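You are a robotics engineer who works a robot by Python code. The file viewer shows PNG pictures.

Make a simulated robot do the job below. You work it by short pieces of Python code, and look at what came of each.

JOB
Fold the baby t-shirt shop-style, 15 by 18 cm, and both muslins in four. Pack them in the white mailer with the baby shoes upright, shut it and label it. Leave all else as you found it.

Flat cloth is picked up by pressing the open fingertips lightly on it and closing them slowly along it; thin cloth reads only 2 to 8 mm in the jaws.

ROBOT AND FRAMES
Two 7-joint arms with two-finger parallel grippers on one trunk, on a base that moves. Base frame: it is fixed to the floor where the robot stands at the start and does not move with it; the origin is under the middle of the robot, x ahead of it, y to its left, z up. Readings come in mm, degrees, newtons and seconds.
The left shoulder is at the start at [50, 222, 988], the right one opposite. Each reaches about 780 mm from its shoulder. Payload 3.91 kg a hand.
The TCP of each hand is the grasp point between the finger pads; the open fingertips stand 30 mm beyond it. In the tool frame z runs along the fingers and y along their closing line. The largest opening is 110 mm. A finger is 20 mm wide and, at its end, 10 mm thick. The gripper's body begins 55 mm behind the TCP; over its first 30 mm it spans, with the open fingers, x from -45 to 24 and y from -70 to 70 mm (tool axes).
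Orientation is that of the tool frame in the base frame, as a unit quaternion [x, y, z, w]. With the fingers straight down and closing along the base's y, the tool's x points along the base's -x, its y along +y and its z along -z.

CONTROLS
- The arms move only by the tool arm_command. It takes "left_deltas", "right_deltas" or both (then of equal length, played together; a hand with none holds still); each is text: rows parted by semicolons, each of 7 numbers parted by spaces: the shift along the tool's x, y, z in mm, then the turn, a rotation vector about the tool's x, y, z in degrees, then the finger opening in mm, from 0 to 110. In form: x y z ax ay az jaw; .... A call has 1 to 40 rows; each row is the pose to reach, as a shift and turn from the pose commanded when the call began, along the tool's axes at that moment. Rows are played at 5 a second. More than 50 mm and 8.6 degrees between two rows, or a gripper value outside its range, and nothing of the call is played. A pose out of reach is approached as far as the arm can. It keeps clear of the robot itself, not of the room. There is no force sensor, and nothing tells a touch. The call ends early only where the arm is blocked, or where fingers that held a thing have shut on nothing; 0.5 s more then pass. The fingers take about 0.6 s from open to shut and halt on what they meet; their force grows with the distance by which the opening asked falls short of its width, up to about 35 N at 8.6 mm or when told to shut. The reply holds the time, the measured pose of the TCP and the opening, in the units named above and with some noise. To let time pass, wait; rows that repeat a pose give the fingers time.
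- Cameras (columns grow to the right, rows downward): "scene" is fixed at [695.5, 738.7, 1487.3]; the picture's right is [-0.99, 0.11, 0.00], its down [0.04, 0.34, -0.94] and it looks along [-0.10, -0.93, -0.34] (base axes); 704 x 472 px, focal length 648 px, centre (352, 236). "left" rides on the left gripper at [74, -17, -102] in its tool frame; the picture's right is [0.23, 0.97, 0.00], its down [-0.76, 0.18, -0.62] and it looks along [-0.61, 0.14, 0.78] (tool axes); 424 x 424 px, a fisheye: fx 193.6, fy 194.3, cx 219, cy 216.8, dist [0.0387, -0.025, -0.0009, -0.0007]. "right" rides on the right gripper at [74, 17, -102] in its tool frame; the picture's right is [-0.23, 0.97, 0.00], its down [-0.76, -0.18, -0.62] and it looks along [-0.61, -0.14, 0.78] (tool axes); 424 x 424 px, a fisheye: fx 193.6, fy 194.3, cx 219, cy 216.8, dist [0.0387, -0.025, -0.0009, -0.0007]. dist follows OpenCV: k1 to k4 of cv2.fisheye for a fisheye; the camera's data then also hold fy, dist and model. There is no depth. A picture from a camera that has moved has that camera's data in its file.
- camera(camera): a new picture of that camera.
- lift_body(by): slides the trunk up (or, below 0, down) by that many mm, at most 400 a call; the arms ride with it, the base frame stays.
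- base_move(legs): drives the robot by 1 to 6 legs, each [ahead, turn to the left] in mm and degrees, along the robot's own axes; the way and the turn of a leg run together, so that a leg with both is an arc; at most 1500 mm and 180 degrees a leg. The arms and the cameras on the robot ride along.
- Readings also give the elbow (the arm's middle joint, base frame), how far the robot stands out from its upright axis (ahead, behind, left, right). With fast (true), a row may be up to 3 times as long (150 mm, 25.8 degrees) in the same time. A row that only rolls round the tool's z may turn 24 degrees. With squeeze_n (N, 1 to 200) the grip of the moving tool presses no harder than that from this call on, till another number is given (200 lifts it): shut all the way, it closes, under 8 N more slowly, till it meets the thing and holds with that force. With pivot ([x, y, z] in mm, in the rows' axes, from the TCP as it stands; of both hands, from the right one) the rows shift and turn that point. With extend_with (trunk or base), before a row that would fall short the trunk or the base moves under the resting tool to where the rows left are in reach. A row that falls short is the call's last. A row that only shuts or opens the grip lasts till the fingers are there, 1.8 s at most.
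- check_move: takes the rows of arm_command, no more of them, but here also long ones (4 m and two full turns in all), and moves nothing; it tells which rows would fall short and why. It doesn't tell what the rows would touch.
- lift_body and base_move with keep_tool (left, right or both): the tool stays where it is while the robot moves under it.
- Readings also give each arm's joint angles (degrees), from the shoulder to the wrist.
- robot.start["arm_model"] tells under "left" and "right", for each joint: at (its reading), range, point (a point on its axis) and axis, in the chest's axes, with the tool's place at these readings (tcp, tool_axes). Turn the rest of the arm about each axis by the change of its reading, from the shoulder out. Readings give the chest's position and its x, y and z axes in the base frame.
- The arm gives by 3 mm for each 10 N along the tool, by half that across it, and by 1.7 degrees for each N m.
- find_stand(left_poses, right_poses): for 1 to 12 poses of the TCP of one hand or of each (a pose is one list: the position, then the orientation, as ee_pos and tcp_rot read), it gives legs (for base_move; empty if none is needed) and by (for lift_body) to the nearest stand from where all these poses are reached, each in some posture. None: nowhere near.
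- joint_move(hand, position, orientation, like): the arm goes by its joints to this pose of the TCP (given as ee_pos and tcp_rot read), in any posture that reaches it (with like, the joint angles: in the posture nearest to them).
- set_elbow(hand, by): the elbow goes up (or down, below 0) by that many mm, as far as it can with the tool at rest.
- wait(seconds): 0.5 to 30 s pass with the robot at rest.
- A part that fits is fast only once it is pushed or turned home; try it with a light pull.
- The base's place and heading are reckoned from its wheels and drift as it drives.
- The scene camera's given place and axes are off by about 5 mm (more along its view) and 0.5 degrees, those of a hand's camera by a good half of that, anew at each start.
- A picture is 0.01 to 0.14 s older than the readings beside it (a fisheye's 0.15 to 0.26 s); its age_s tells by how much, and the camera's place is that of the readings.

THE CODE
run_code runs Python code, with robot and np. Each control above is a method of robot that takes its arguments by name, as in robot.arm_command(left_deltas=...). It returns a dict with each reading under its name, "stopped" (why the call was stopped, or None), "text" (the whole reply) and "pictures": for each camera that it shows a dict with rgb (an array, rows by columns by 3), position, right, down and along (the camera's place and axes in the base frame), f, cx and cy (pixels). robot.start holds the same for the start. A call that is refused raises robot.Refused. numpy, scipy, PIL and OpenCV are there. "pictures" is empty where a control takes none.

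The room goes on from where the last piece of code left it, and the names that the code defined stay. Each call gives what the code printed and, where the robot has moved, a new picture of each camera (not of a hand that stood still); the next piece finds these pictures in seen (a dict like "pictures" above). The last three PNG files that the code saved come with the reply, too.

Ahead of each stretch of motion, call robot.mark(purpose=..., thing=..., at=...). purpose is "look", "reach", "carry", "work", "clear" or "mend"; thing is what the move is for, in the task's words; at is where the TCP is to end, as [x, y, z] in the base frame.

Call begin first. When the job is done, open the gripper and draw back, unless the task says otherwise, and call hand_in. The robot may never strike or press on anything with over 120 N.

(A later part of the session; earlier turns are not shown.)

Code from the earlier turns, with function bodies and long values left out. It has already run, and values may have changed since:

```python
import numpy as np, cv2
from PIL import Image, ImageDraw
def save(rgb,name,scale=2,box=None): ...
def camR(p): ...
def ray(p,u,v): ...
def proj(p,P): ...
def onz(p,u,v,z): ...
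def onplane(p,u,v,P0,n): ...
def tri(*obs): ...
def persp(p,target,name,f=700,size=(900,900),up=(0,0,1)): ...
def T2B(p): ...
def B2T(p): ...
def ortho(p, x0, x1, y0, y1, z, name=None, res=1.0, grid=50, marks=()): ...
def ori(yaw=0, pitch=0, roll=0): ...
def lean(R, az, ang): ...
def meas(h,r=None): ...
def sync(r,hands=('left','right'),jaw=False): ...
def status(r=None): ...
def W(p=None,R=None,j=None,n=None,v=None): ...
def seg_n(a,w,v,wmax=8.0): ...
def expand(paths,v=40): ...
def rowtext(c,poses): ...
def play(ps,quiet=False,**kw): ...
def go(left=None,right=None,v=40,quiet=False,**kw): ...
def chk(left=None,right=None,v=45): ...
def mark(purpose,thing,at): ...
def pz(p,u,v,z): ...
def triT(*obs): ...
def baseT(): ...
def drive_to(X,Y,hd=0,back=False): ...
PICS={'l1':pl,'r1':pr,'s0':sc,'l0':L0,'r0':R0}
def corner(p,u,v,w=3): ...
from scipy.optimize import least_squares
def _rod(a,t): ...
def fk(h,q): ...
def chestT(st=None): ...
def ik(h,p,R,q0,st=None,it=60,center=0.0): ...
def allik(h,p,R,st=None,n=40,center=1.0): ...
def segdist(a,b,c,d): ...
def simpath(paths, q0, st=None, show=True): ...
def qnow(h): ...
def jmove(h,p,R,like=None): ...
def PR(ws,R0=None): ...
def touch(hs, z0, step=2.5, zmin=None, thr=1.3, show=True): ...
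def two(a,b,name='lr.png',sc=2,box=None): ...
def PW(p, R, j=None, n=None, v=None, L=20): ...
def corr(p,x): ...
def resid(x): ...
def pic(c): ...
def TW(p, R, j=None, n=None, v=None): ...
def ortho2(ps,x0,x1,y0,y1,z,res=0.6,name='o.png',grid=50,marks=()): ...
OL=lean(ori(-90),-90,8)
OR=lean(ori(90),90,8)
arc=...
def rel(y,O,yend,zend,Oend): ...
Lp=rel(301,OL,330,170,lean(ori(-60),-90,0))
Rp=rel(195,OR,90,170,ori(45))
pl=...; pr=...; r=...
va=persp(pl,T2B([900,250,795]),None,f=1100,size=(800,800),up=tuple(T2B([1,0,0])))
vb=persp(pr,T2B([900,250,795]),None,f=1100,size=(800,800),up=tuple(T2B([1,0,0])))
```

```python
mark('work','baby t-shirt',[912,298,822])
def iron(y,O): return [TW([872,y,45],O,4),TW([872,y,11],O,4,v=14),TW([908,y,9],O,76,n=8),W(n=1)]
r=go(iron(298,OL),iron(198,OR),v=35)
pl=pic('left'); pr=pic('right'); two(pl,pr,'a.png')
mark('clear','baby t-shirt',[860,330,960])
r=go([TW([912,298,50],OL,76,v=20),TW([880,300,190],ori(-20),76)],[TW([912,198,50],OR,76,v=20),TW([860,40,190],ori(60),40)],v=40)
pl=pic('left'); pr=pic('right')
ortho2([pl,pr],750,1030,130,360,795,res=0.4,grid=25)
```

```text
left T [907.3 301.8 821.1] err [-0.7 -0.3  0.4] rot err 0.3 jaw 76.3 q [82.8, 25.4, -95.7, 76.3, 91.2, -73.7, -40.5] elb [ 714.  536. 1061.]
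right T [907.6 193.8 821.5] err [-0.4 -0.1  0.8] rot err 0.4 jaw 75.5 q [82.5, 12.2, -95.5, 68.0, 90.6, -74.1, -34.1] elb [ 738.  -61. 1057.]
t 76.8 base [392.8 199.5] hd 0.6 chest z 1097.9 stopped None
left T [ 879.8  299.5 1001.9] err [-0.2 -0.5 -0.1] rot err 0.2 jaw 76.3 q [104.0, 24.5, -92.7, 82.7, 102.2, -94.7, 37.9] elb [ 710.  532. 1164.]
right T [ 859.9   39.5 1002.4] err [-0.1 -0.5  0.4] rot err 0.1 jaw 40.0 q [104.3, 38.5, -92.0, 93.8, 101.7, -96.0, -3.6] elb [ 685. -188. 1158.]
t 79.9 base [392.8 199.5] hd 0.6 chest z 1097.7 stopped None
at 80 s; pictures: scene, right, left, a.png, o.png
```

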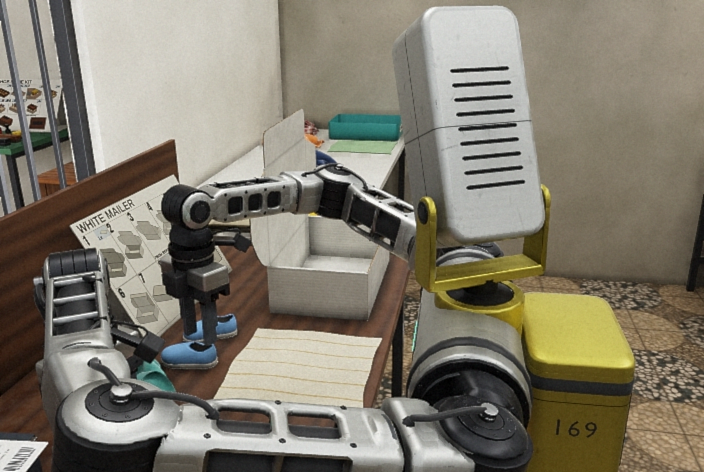

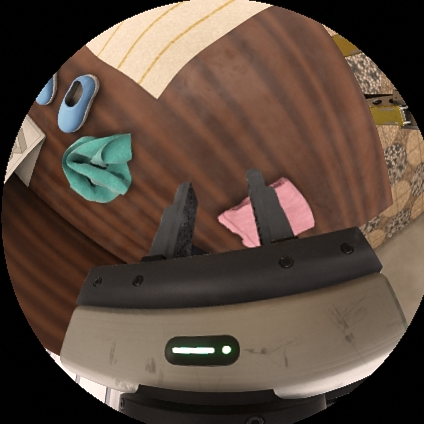

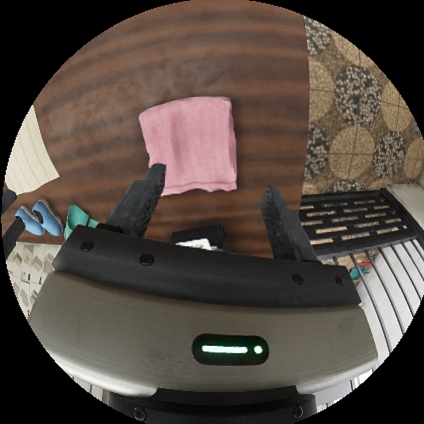

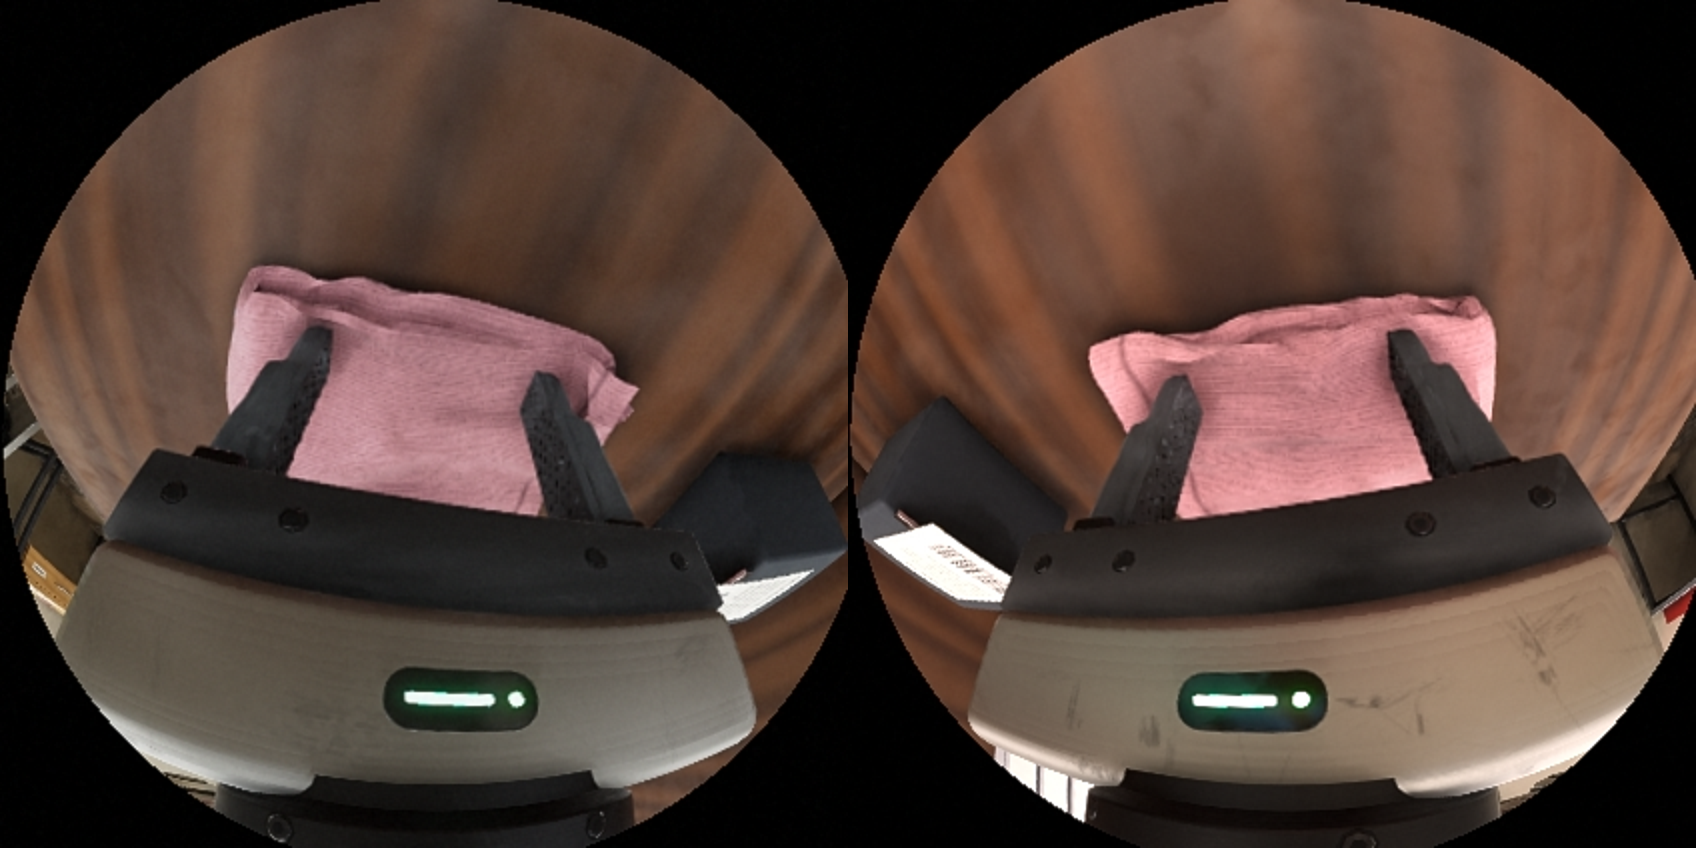

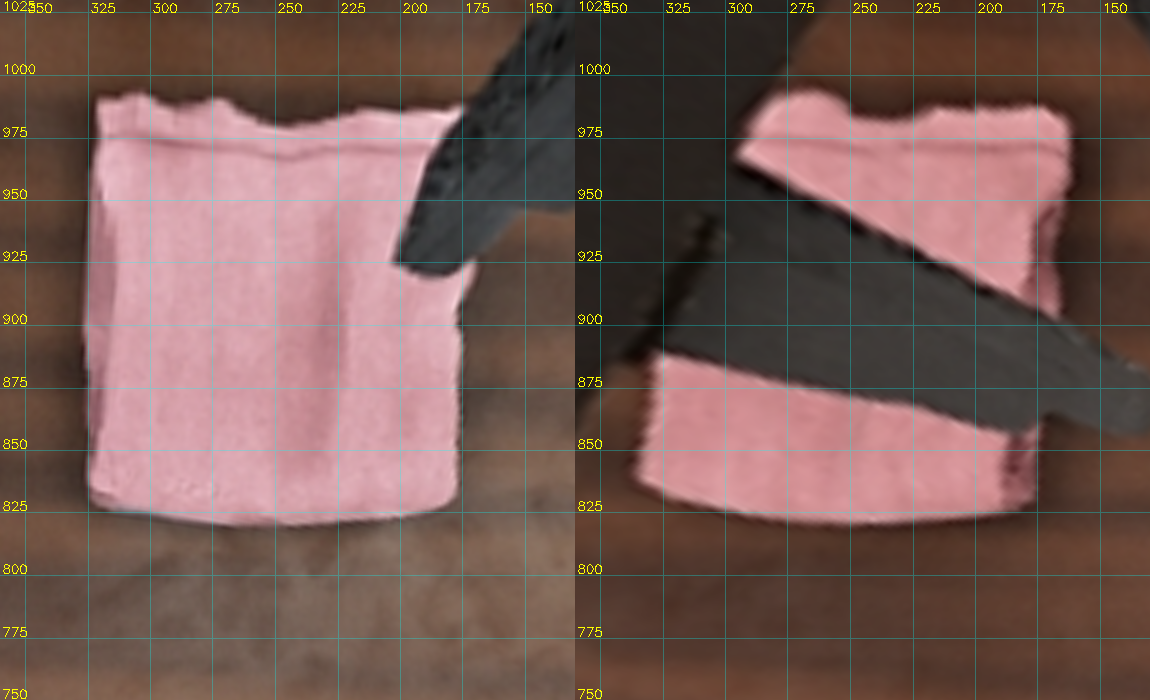

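```python
PICS['l9']=pl; PICS['r9']=pr
def shift_to(X,Y,hd=0,a=80):
    # back off while turning, run along the table, come in while turning back
    p,h=baseT(); sg=np.sign(Y-p[1]); best=None
    def sim(legs):
        q=np.array(p,float); t=np.radians(h)
        for L,d in legs:
            d=np.radians(d); k=np.sinc(d/2/np.pi); q=q+L*k*np.array([np.cos(t+d/2),np.sin(t+d/2)]); t+=d
        return q
    f=lambda x: sim([[-a,x[0]-h],[x[1],0],[a,hd-x[0]]])-[X,Y]
    x=least_squares(f,[90*sg,abs(Y-p[1])]).x
    return [[-a,float(x[0]-h)],[float(x[1]),0],[a,float(hd-x[0])]]
def bmove(legs,**kw):
    r=robot.base_move(legs=legs,**kw); sync(r); status(r); return r
mark('reach','cream muslin',[640,-190,1000])
r=go([W([680,250,1000],ori(),40)],[W([830,100,1000],ori(),40)])
legs=shift_to(400,-125); print(legs)
r=bmove(legs)
pl=pic('left'); pr=pic('right'); PICS['l10']=pl; PICS['r10']=pr
ortho2([pl,pr],580,1200,-450,100,784,res=0.7)
```

```text
left T [ 679.8  250.1 1000.2] err [-0.2  0.1  0.2] rot err 0.1 jaw 40.3 q [111.0, 25.8, -89.7, 124.2, 110.9, -87.2, 97.3] elb [ 698.  538. 1197.]
right T [829.4 100.  999.8] err [-0.6 -0.  -0.2] rot err 0.1 jaw 40.0 q [107.3, 31.6, -95.0, 98.4, 105.1, -92.0, 67.1] elb [ 699. -157. 1175.]
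t 81.9 base [392.8 199.5] hd 0.6 chest z 1098.1 stopped None
[[-80, -89.29751656949142], [324.22340453484657, 0], [80, 88.69751656949143]]
left T [680.1 -71.1 999.9] err [0. 0. 0.] rot err 0.0 jaw 40.3 q [110.8, 25.8, -89.7, 124.1, 110.8, -87.3, 97.2] elb [ 694.  217. 1197.]
right T [ 832.1 -219.  1000. ] err [0. 0. 0.] rot err 0.0 jaw 40.0 q [107.1, 31.6, -94.8, 98.3, 105.0, -92.0, 66.8] elb [ 705. -478. 1174.]
t 91.7 base [ 395.9 -121.2] hd 1.3 chest z 1098.1 stopped None
at 92 s; pictures: scene, right, left, o.png
```

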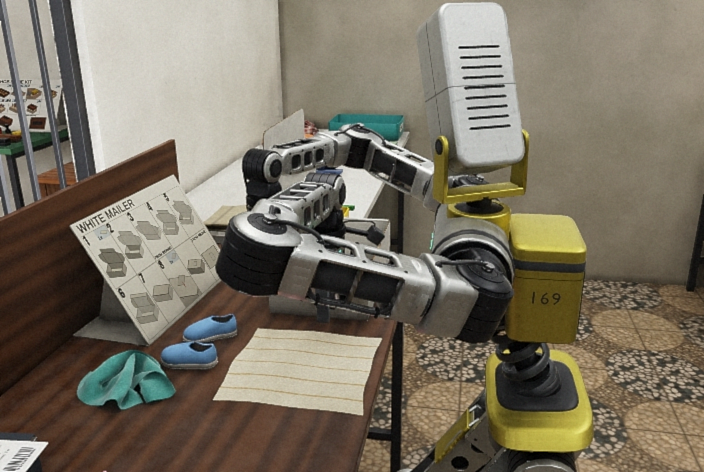

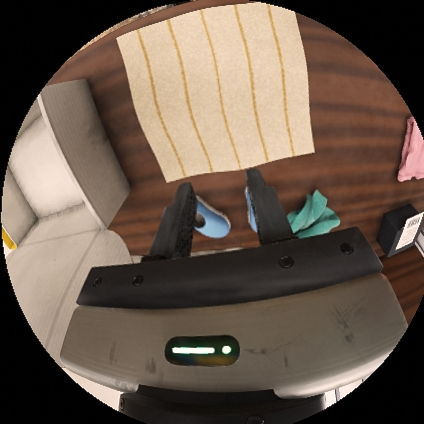

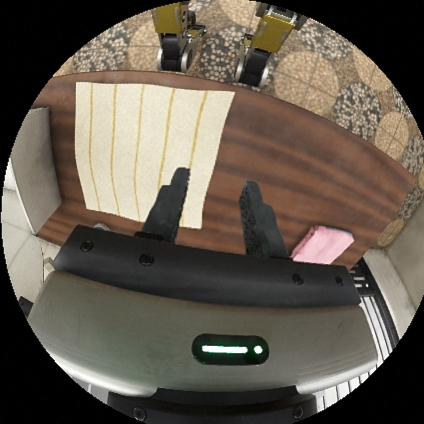

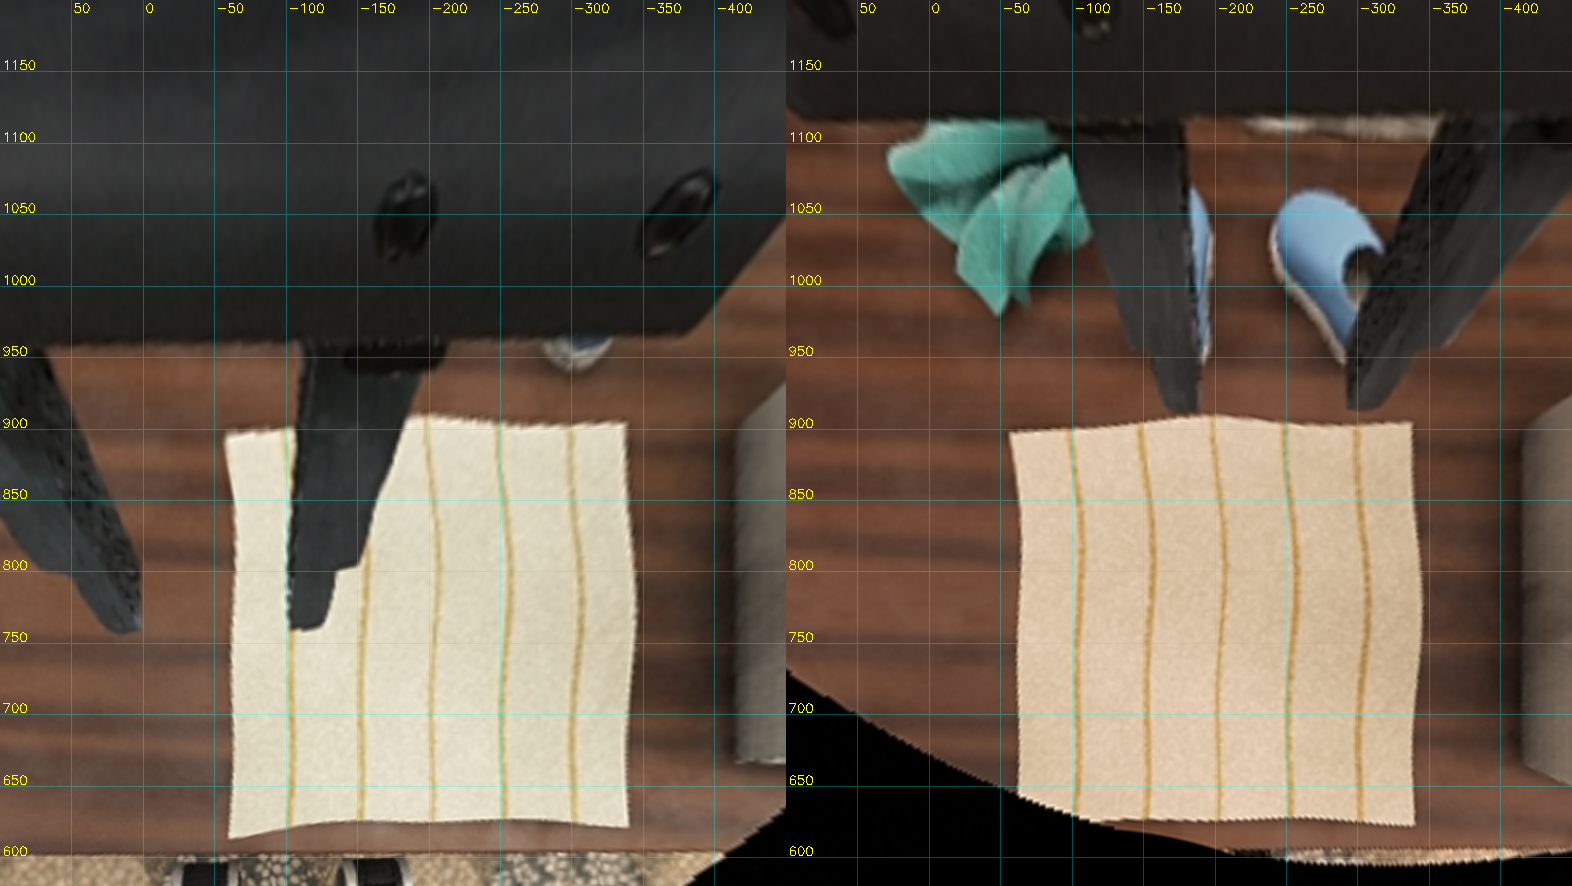

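```python
O=ori()
Lp=[TW([642,-201,25],O,36),TW([642,-201,4],O,v=12),TW([642,-201,-3],O,n=2),W(n=1)]
Rp=[TW([890,-199.5,25],O,36),TW([890,-199.5,4],O,v=12),TW([890,-199.5,-3],O,n=2),W(n=1)]
L2=[TW([642,-201,40],O),TW([642,-205,140],ori(0,0,-8)),TW([642,-175,108],ori(0,0,-8)),TW([642,-85,18],O),TW([642,-68,7],O)]
R2=[TW([890,-199.5,40],O),TW([890,-205,140],O),TW([890,-175,108],O),TW([890,-85,18],O),TW([890,-68,7],O)]
r=chk(Lp+L2,Rp+R2)
if 'every row' in r['text']:
    mark('reach','cream muslin',[890,-200,809])
    r=go(Lp,Rp)
    mark('work','cream muslin',[890,-200,809])
    r=go([W(j=0,n=7),W(n=2)],[W(j=0,n=7),W(n=2)])
    pl=pic('left'); pr=pic('right'); two(pl,pr,sc=3,box=(90,80,350,280))
```

```text
check(19 rows): every row is in reach
left T [ 641.6 -201.4  811.4] err [-0.4 -0.4  2.4] rot err 0.3 jaw 35.2 q [92.1, -6.5, -109.8, 108.4, 85.4, -70.3, 113.9] elb [ 733.   54. 1100.]
right T [ 890.  -199.1  810.7] err [0.  0.4 1.7] rot err 0.2 jaw 36.2 q [87.8, 21.5, -105.1, 80.0, 90.7, -74.0, 60.3] elb [ 735. -429. 1079.]
t 94.5 base [ 395.9 -121.2] hd 1.3 chest z 1095.4 stopped None
left T [ 641.6 -201.5  811.4] err [-0.4 -0.5  2.4] rot err 0.2 jaw 1.9 q [92.1, -6.5, -109.7, 108.3, 85.6, -70.5, 114.0] elb [ 733.   54. 1099.]
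right T [ 890.3 -199.   810.7] err [0.3 0.5 1.7] rot err 0.1 jaw 1.9 q [87.8, 21.5, -105.0, 80.0, 90.7, -74.0, 60.0] elb [ 734. -429. 1079.]
t 97.9 base [ 395.9 -121.2] hd 1.3 chest z 1095.4 stopped None
at 98 s; pictures: scene, right, left, lr.png
```

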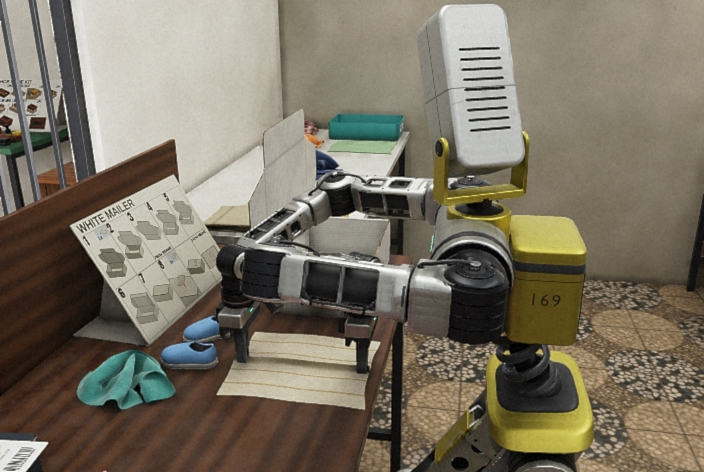

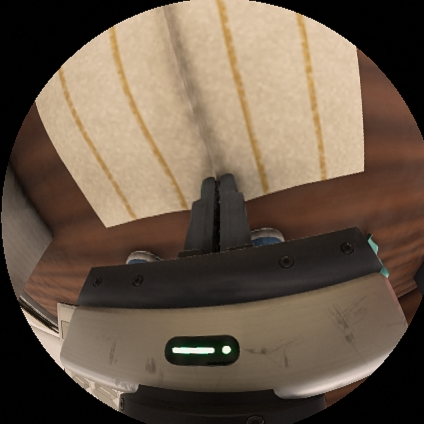

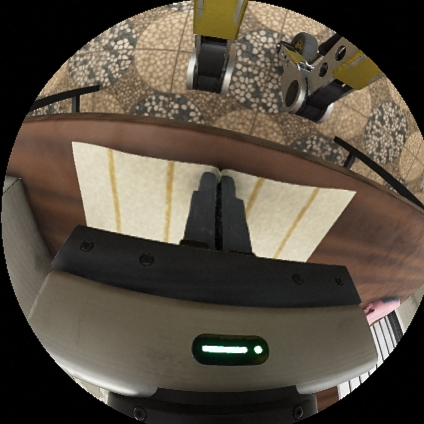

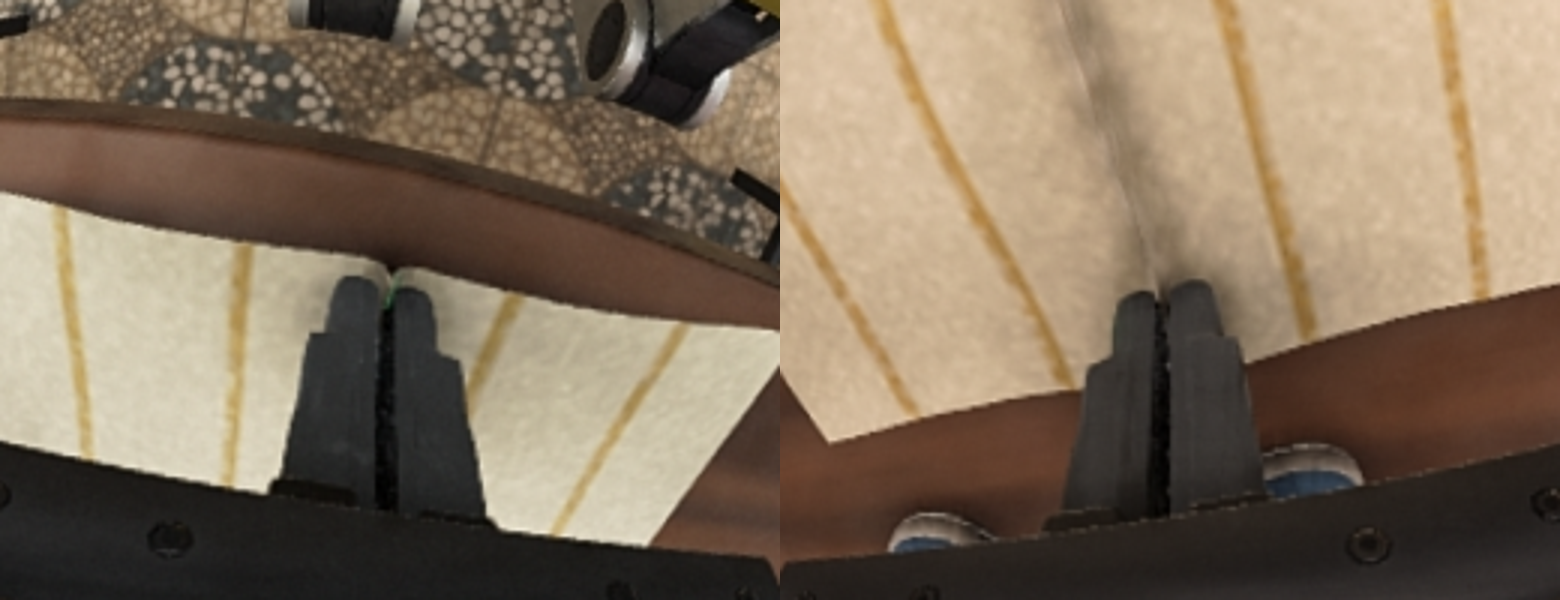

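```python
mark('work','cream muslin',[890,-205,955])
r=go([TW([642,-201,40],O),TW([641,-205,143],ori(0,0,-8))],[TW([890,-199.5,40],O),TW([891,-205,143],O)],v=22)
s1=pic('scene'); save(s1['rgb'],'a.png',4,(180,220,420,440))
pl=pic('left'); pr=pic('right'); two(pl,pr)
```

```text
left T [ 640.7 -200.2  954.9] err [-0.3  0.7  0.2] rot err 0.2 jaw 1.9 q [103.7, 2.7, -90.4, 116.4, 99.2, -76.8, 112.4] elb [ 729.  100. 1168.]
right T [ 890.5 -205.1  955.6] err [-0.5 -0.1  0.6] rot err 0.1 jaw 1.9 q [101.1, 24.2, -97.3, 82.8, 100.5, -88.7, 59.2] elb [ 726. -442. 1149.]
t 99.9 base [ 395.9 -121.2] hd 1.3 chest z 1097.4 stopped None
at 100 s; pictures: scene, right, left, a.png, lr.png
```

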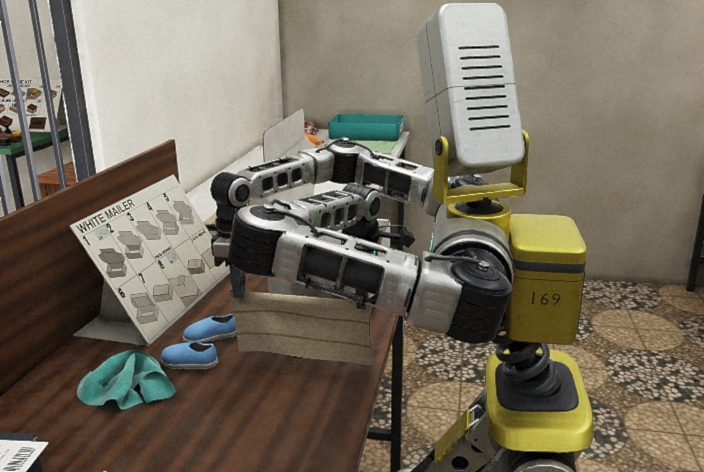

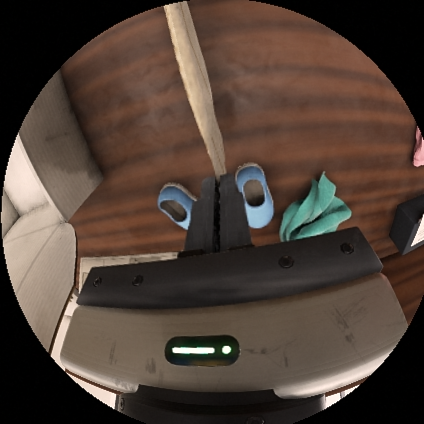

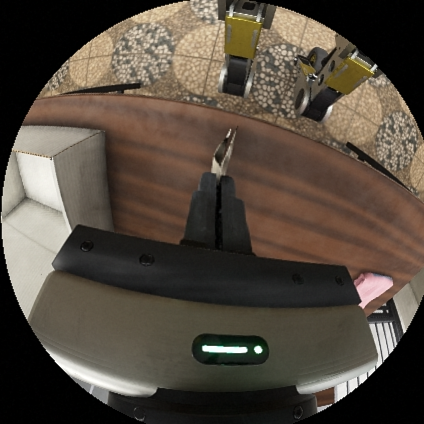

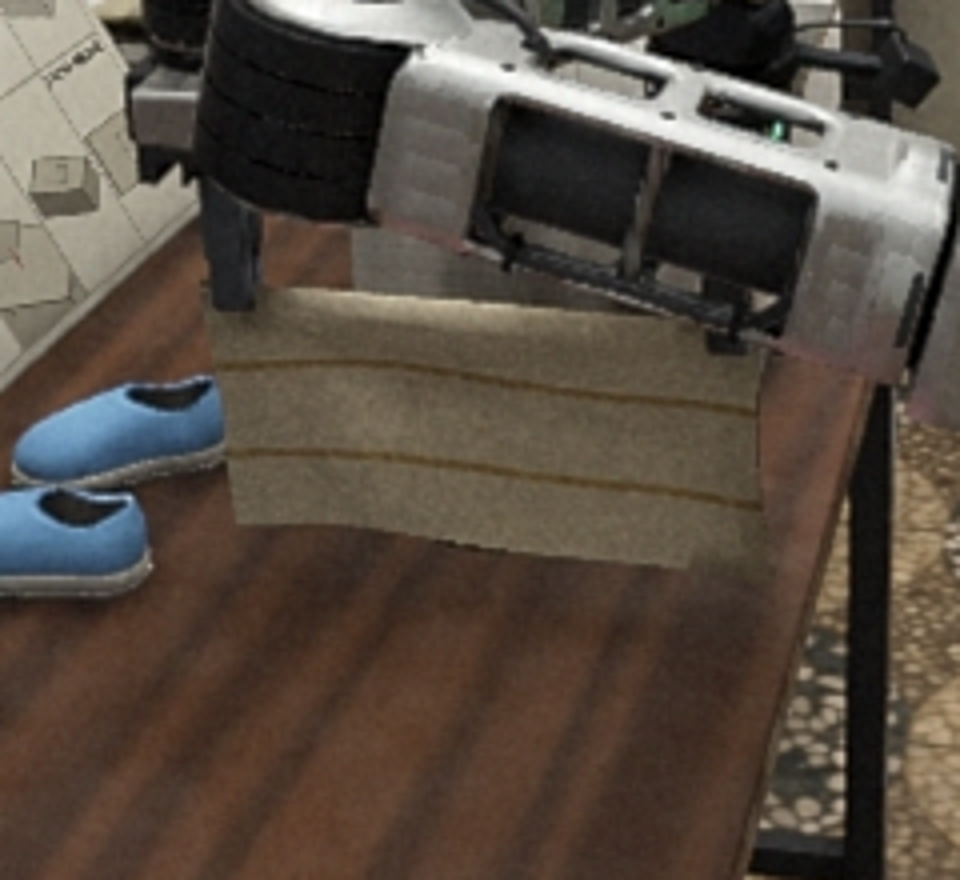

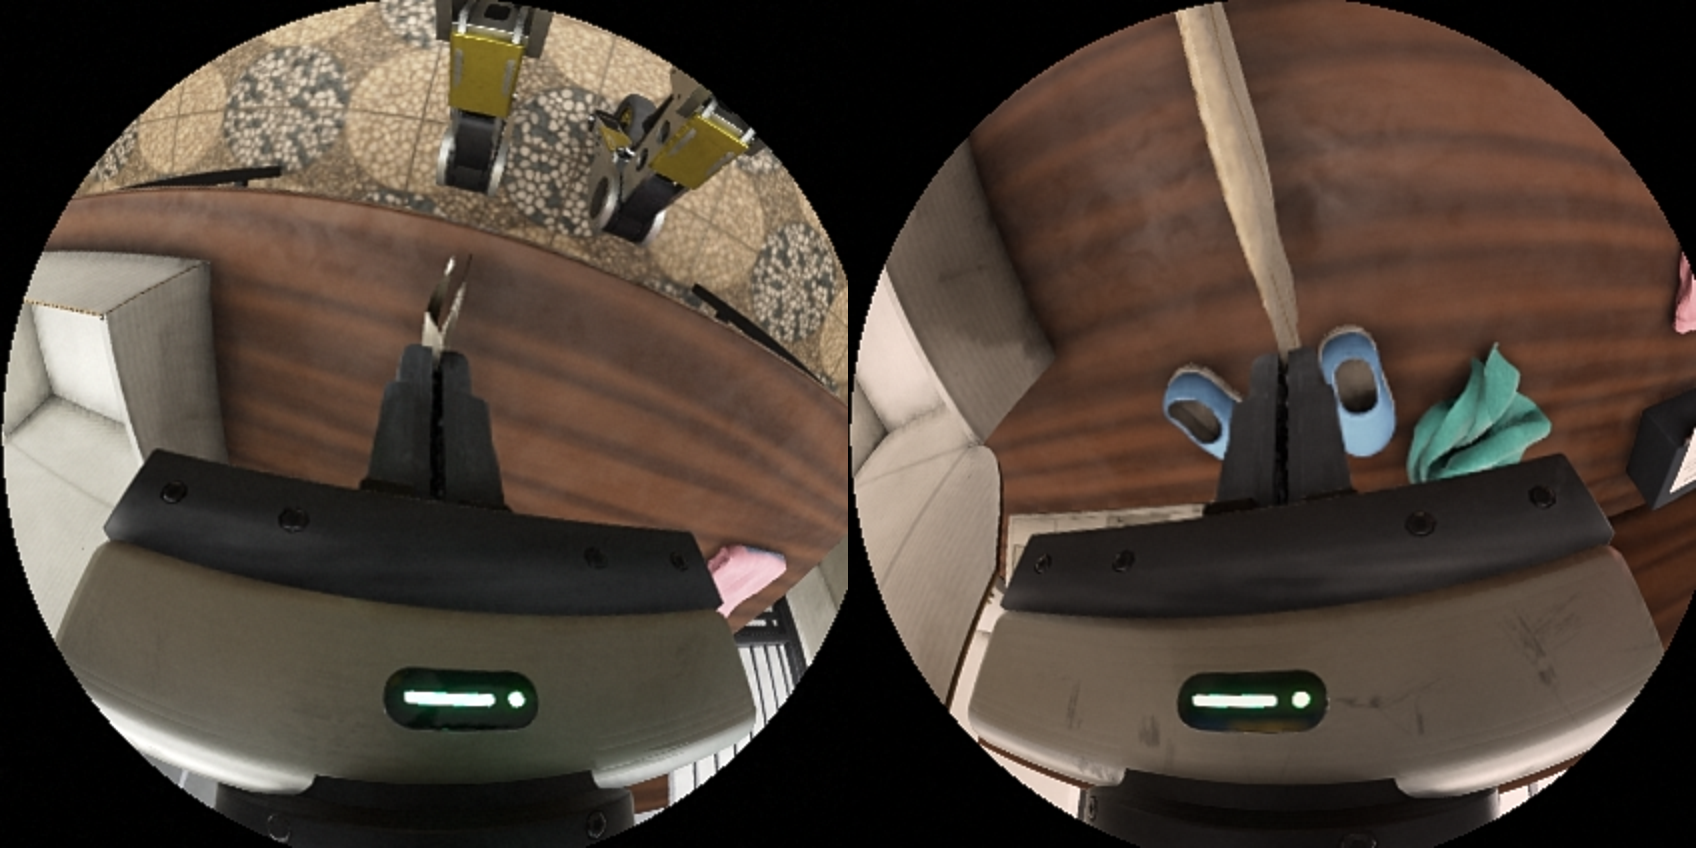

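```python
PICS['l11']=pl; PICS['r11']=pr
def lay(x,ys): return [TW([x,y,z],O) for y,z in ys]
ys=[(-197,122),(-168,94),(-95,24),(-70,8)]
mark('work','cream muslin',[890,-70,820])
r=go(lay(644,ys),lay(894,ys),v=20)
mark('clear','cream muslin',[790,-190,930])
def relY(x): return [W(j=18,n=3),TW([x,-42,10],O,18,v=12),TW([x,-40,45],O,24)]
r=go(relY(644)+[TW([740,0,120],ori(-70),36)],relY(894)+[TW([800,-215,120],ori(70),36)],v=35)
pl=pic('left'); pr=pic('right'); s1=pic('scene')
ortho2([pl,pr],590,940,-260,0,785,res=0.45,grid=25)
```

```text
left T [643.5 -70.  819.8] err [-0.5 -0.  -0.2] rot err 0.2 jaw 1.9 q [94.8, 19.3, -114.7, 130.8, 77.9, -69.5, 111.1] elb [ 722.  188. 1114.]
right T [893.6 -70.4 819.5] err [-0.4 -0.4 -0.5] rot err 0.2 jaw 1.9 q [85.3, -1.8, -101.6, 58.5, 92.0, -77.9, 62.0] elb [ 743. -309. 1070.]
t 103.6 base [ 395.9 -121.2] hd 1.3 chest z 1098.2 stopped None
left T [740.5   0.  931.9] err [ 0.5  0.  -0.1] rot err 0.2 jaw 36.5 q [107.9, 38.8, -104.5, 122.0, 100.4, -79.9, 9.0] elb [ 668.  276. 1168.]
right T [ 799.6 -215.3  932.8] err [-0.4 -0.3  0.8] rot err 0.3 jaw 34.9 q [98.9, 34.2, -95.7, 108.7, 96.6, -86.8, 5.3] elb [ 707. -489. 1135.]
t 108.3 base [ 395.9 -121.2] hd 1.3 chest z 1097.6 stopped None
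at 108 s; pictures: scene, right, left, o.png
```

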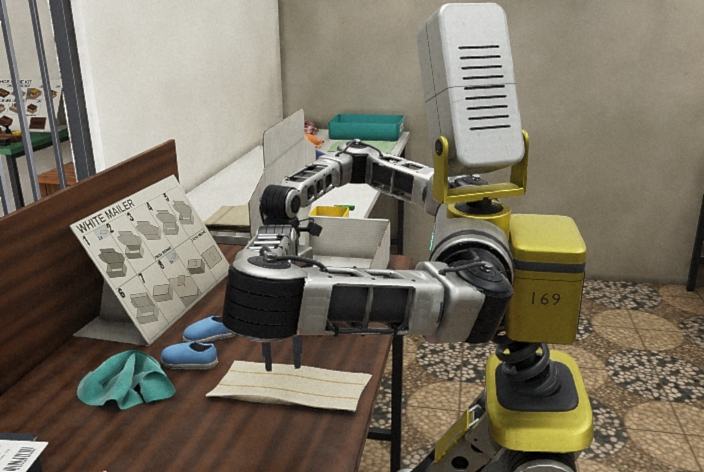

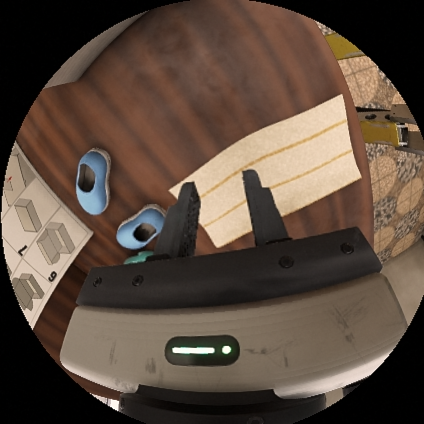

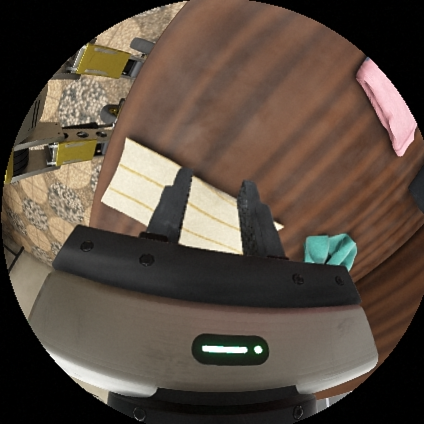

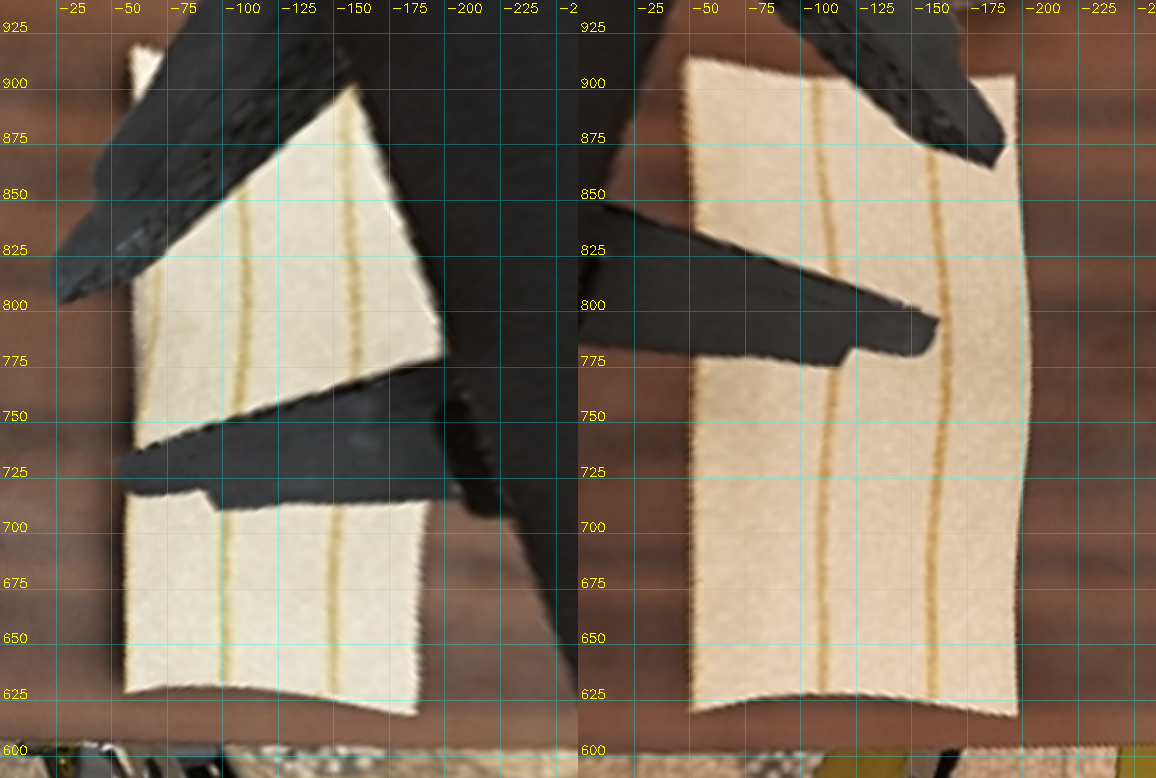

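```python
def down(x,y,O,j,zp): return [TW([x,y,25],O,j),TW([x,y,zp+7],O,v=12),TW([x,y,zp],O,n=2),W(n=1)]
Lp=down(769,-76,OL,40,-1); Rp=down(763,-180,OR,40,-1)
def path2(y0,y1,O,x0): return [TW([x0,y0,40],O),TW([750,y0*.7+y1*.3,135],O),TW([700,y1,146],O),TW([708,y1,122],O),TW([737,y1,94],O),TW([810,y1,26],O),TW([835,y1,11],O)]
L2=path2(-76,-246,OL,769); R2=path2(-180,-350,OR,763)
r=chk(Lp+L2,Rp+R2)
if 'every row' in r['text']:
    mark('reach','cream muslin',[766,-180,811])
    r=go(Lp,Rp)
    mark('work','cream muslin',[766,-180,811])
    r=go([W(j=0,n=8),W(n=2)],[W(j=0,n=8),W(n=2)])
    pl=pic('left'); pr=pic('right'); two(pl,pr,sc=3,box=(90,80,350,280))
```

```text
check(21 rows): every row is in reach
left T [768.7 -71.9 812.7] err [-0.3 -0.1  2. ] rot err 0.2 jaw 39.4 q [91.1, 26.2, -110.1, 108.7, 85.7, -63.4, -8.6] elb [ 711.  220. 1096.]
right T [ 762.8 -183.9  812.1] err [-0.2  0.3  1.4] rot err 0.0 jaw 39.8 q [84.6, 33.3, -103.1, 113.3, 80.2, -69.2, -7.1] elb [ 710. -486. 1068.]
t 110.6 base [ 395.9 -121.2] hd 1.3 chest z 1097.0 stopped None
left T [769.2 -72.1 812.7] err [ 0.2 -0.3  2. ] rot err 0.4 jaw 2.2 q [91.0, 26.4, -110.0, 108.8, 85.4, -63.1, -8.8] elb [ 710.  222. 1095.]
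right T [ 763.  -184.   812.3] err [-0.   0.2  1.6] rot err 0.2 jaw 2.6 q [84.6, 33.3, -103.1, 113.5, 80.0, -69.3, -7.0] elb [ 710. -485. 1068.]
t 114.4 base [ 395.9 -121.2] hd 1.3 chest z 1097.0 stopped None
at 114 s; pictures: scene, right, left, lr.png
```

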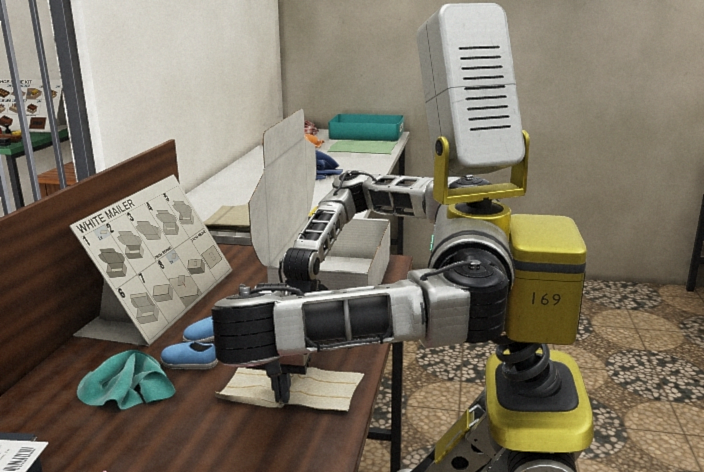

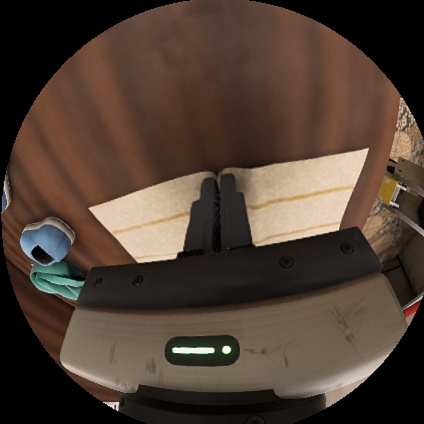

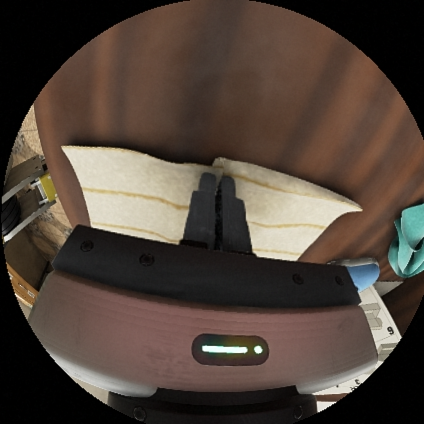

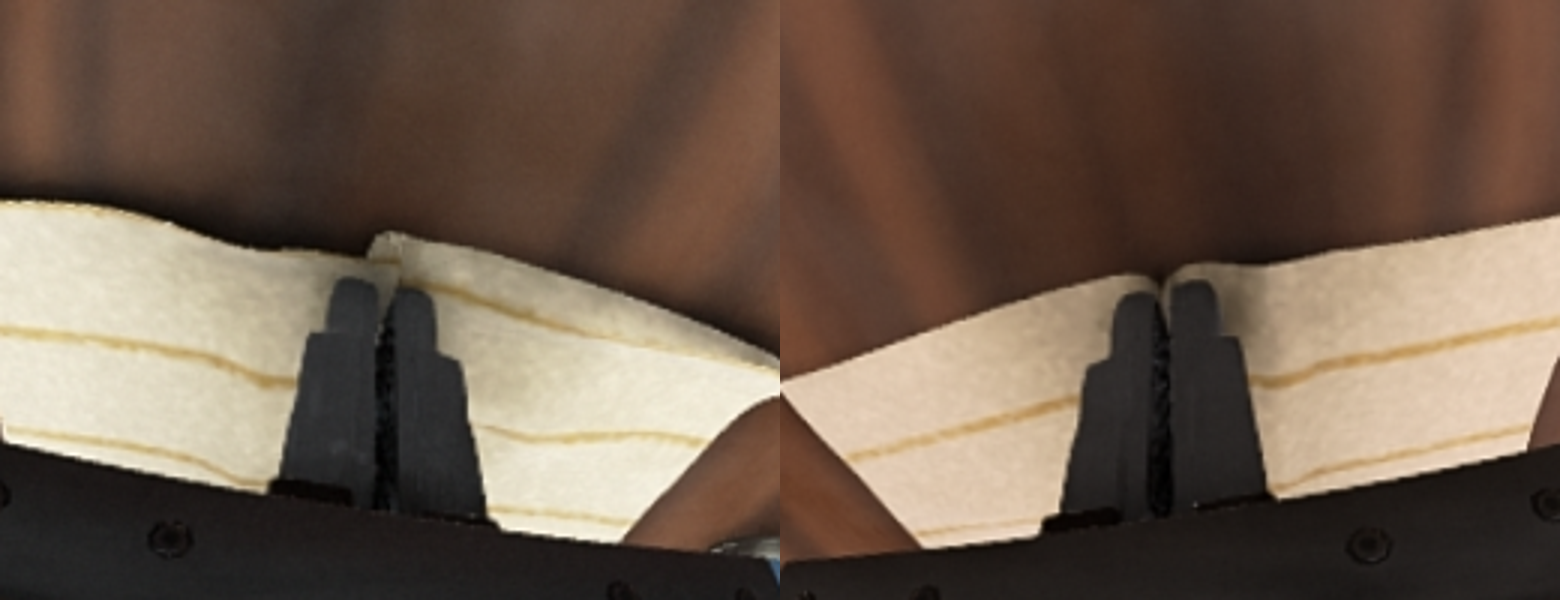

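```python
r=go(L2[:2],R2[:2],v=22)
s1=pic('scene'); save(s1['rgb'],'a.png',4,(180,220,420,440))
pl=pic('left'); pr=pic('right'); two(pl,pr,sc=3,box=(90,60,350,280))
```

```text
left T [ 749.6 -122.7  946.7] err [-0.4  0.2 -0. ] rot err 0.3 jaw 1.9 q [104.4, 20.0, -97.7, 110.0, 102.1, -74.8, -3.2] elb [ 715.  190. 1166.]
right T [ 749.4 -234.8  947.5] err [-0.6  0.3  0.8] rot err 0.3 jaw 2.6 q [100.0, 45.8, -93.1, 123.2, 99.5, -81.9, -11.7] elb [ 673. -539. 1135.]
t 116.3 base [ 395.9 -121.2] hd 1.3 chest z 1097.4 stopped None
at 117 s; pictures: scene, right, left, a.png, lr.png
```

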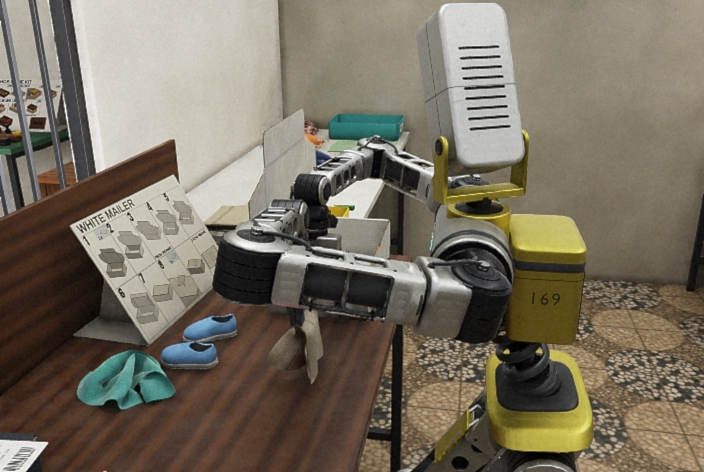

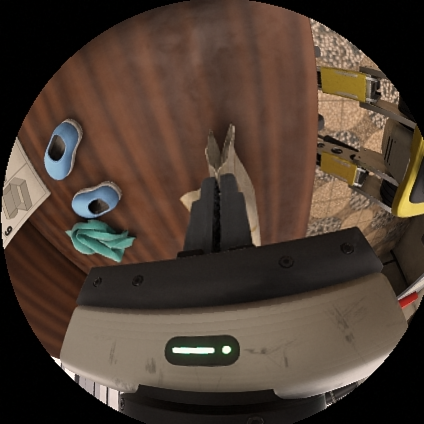

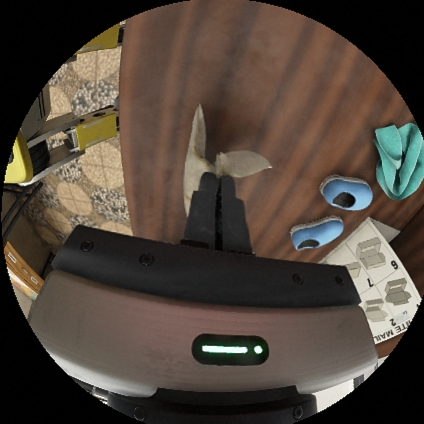

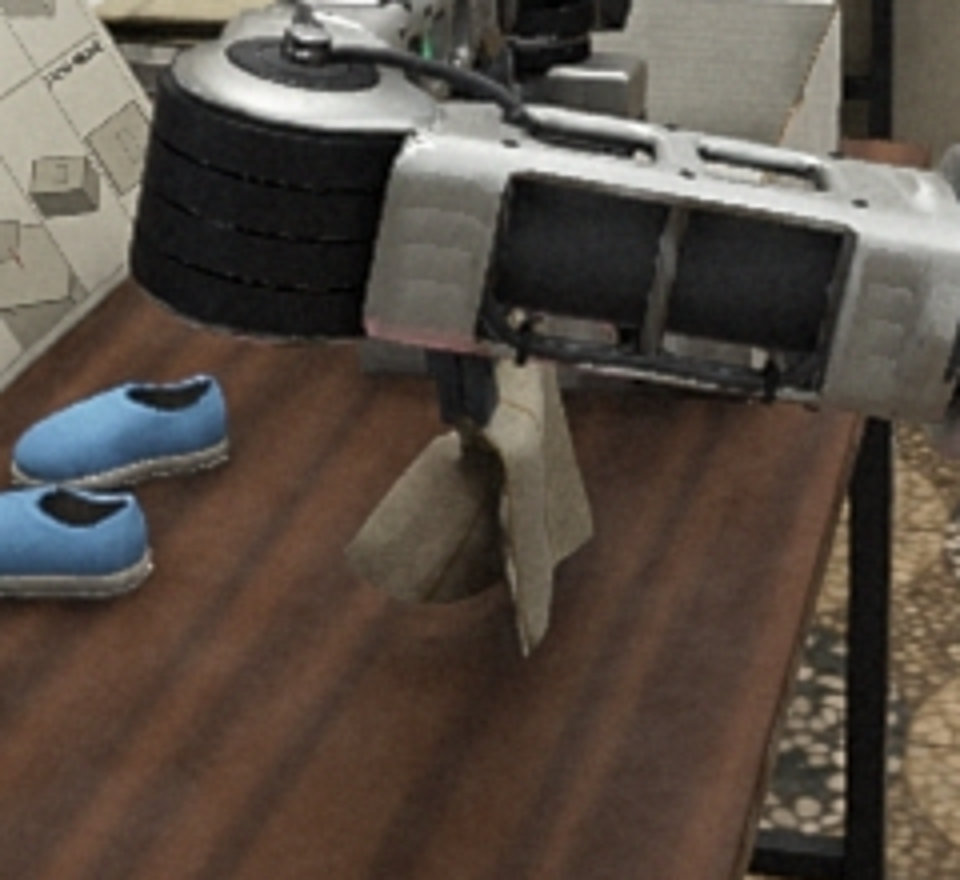

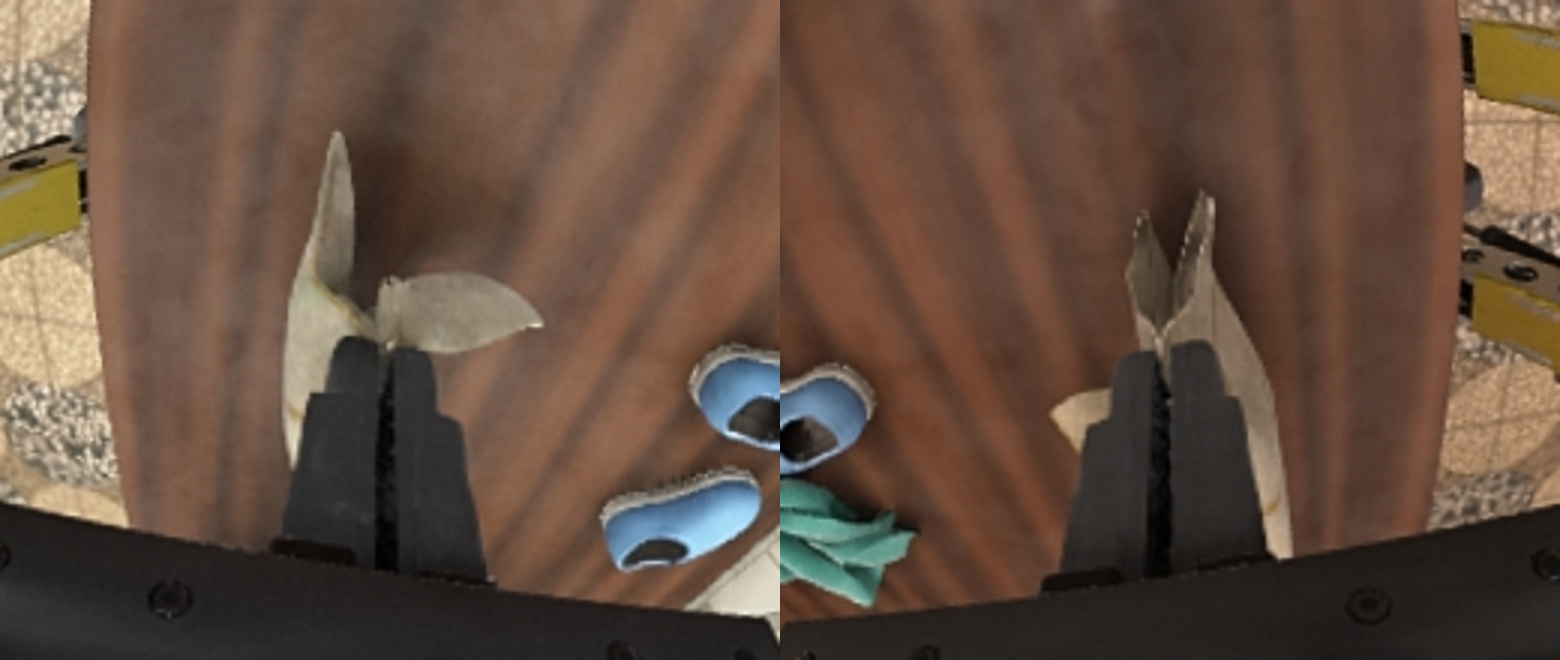

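```python
def path3(y1,O): return [TW([845,y1,148],O),TW([836,y1,122],O),TW([806,y1,94],O),TW([732,y1,28],O),TW([700,y1,13],O)]
L3=path3(-246,OL); R3=path3(-351,OR)
r=chk(L3,R3)
if 'every row' in r['text']:
    mark('work','cream muslin',[700,-351,825])
    r=go(L3,R3,v=20)
    s1=pic('scene'); save(s1['rgb'],'a.png',4,(180,220,420,440))
    pl=pic('left'); pr=pic('right'); two(pl,pr,sc=2.5,box=(50,60,390,280))
```

```text
check(10 rows): every row is in reach
left T [ 699.4 -241.6  824.4] err [-0.6  0.2 -0.3] rot err 0.3 jaw 1.9 q [92.9, -6.1, -108.7, 97.3, 88.6, -62.8, 11.9] elb [ 733.   57. 1107.]
right T [ 699.5 -354.4  825. ] err [-0.5  0.7  0.3] rot err 0.2 jaw 2.6 q [82.2, 73.7, -102.1, 133.8, 78.2, -70.5, -27.6] elb [ 557. -623. 1080.]
t 122.4 base [ 395.9 -121.2] hd 1.3 chest z 1098.5 stopped None
at 122 s; pictures: scene, right, left, a.png, lr.png
```

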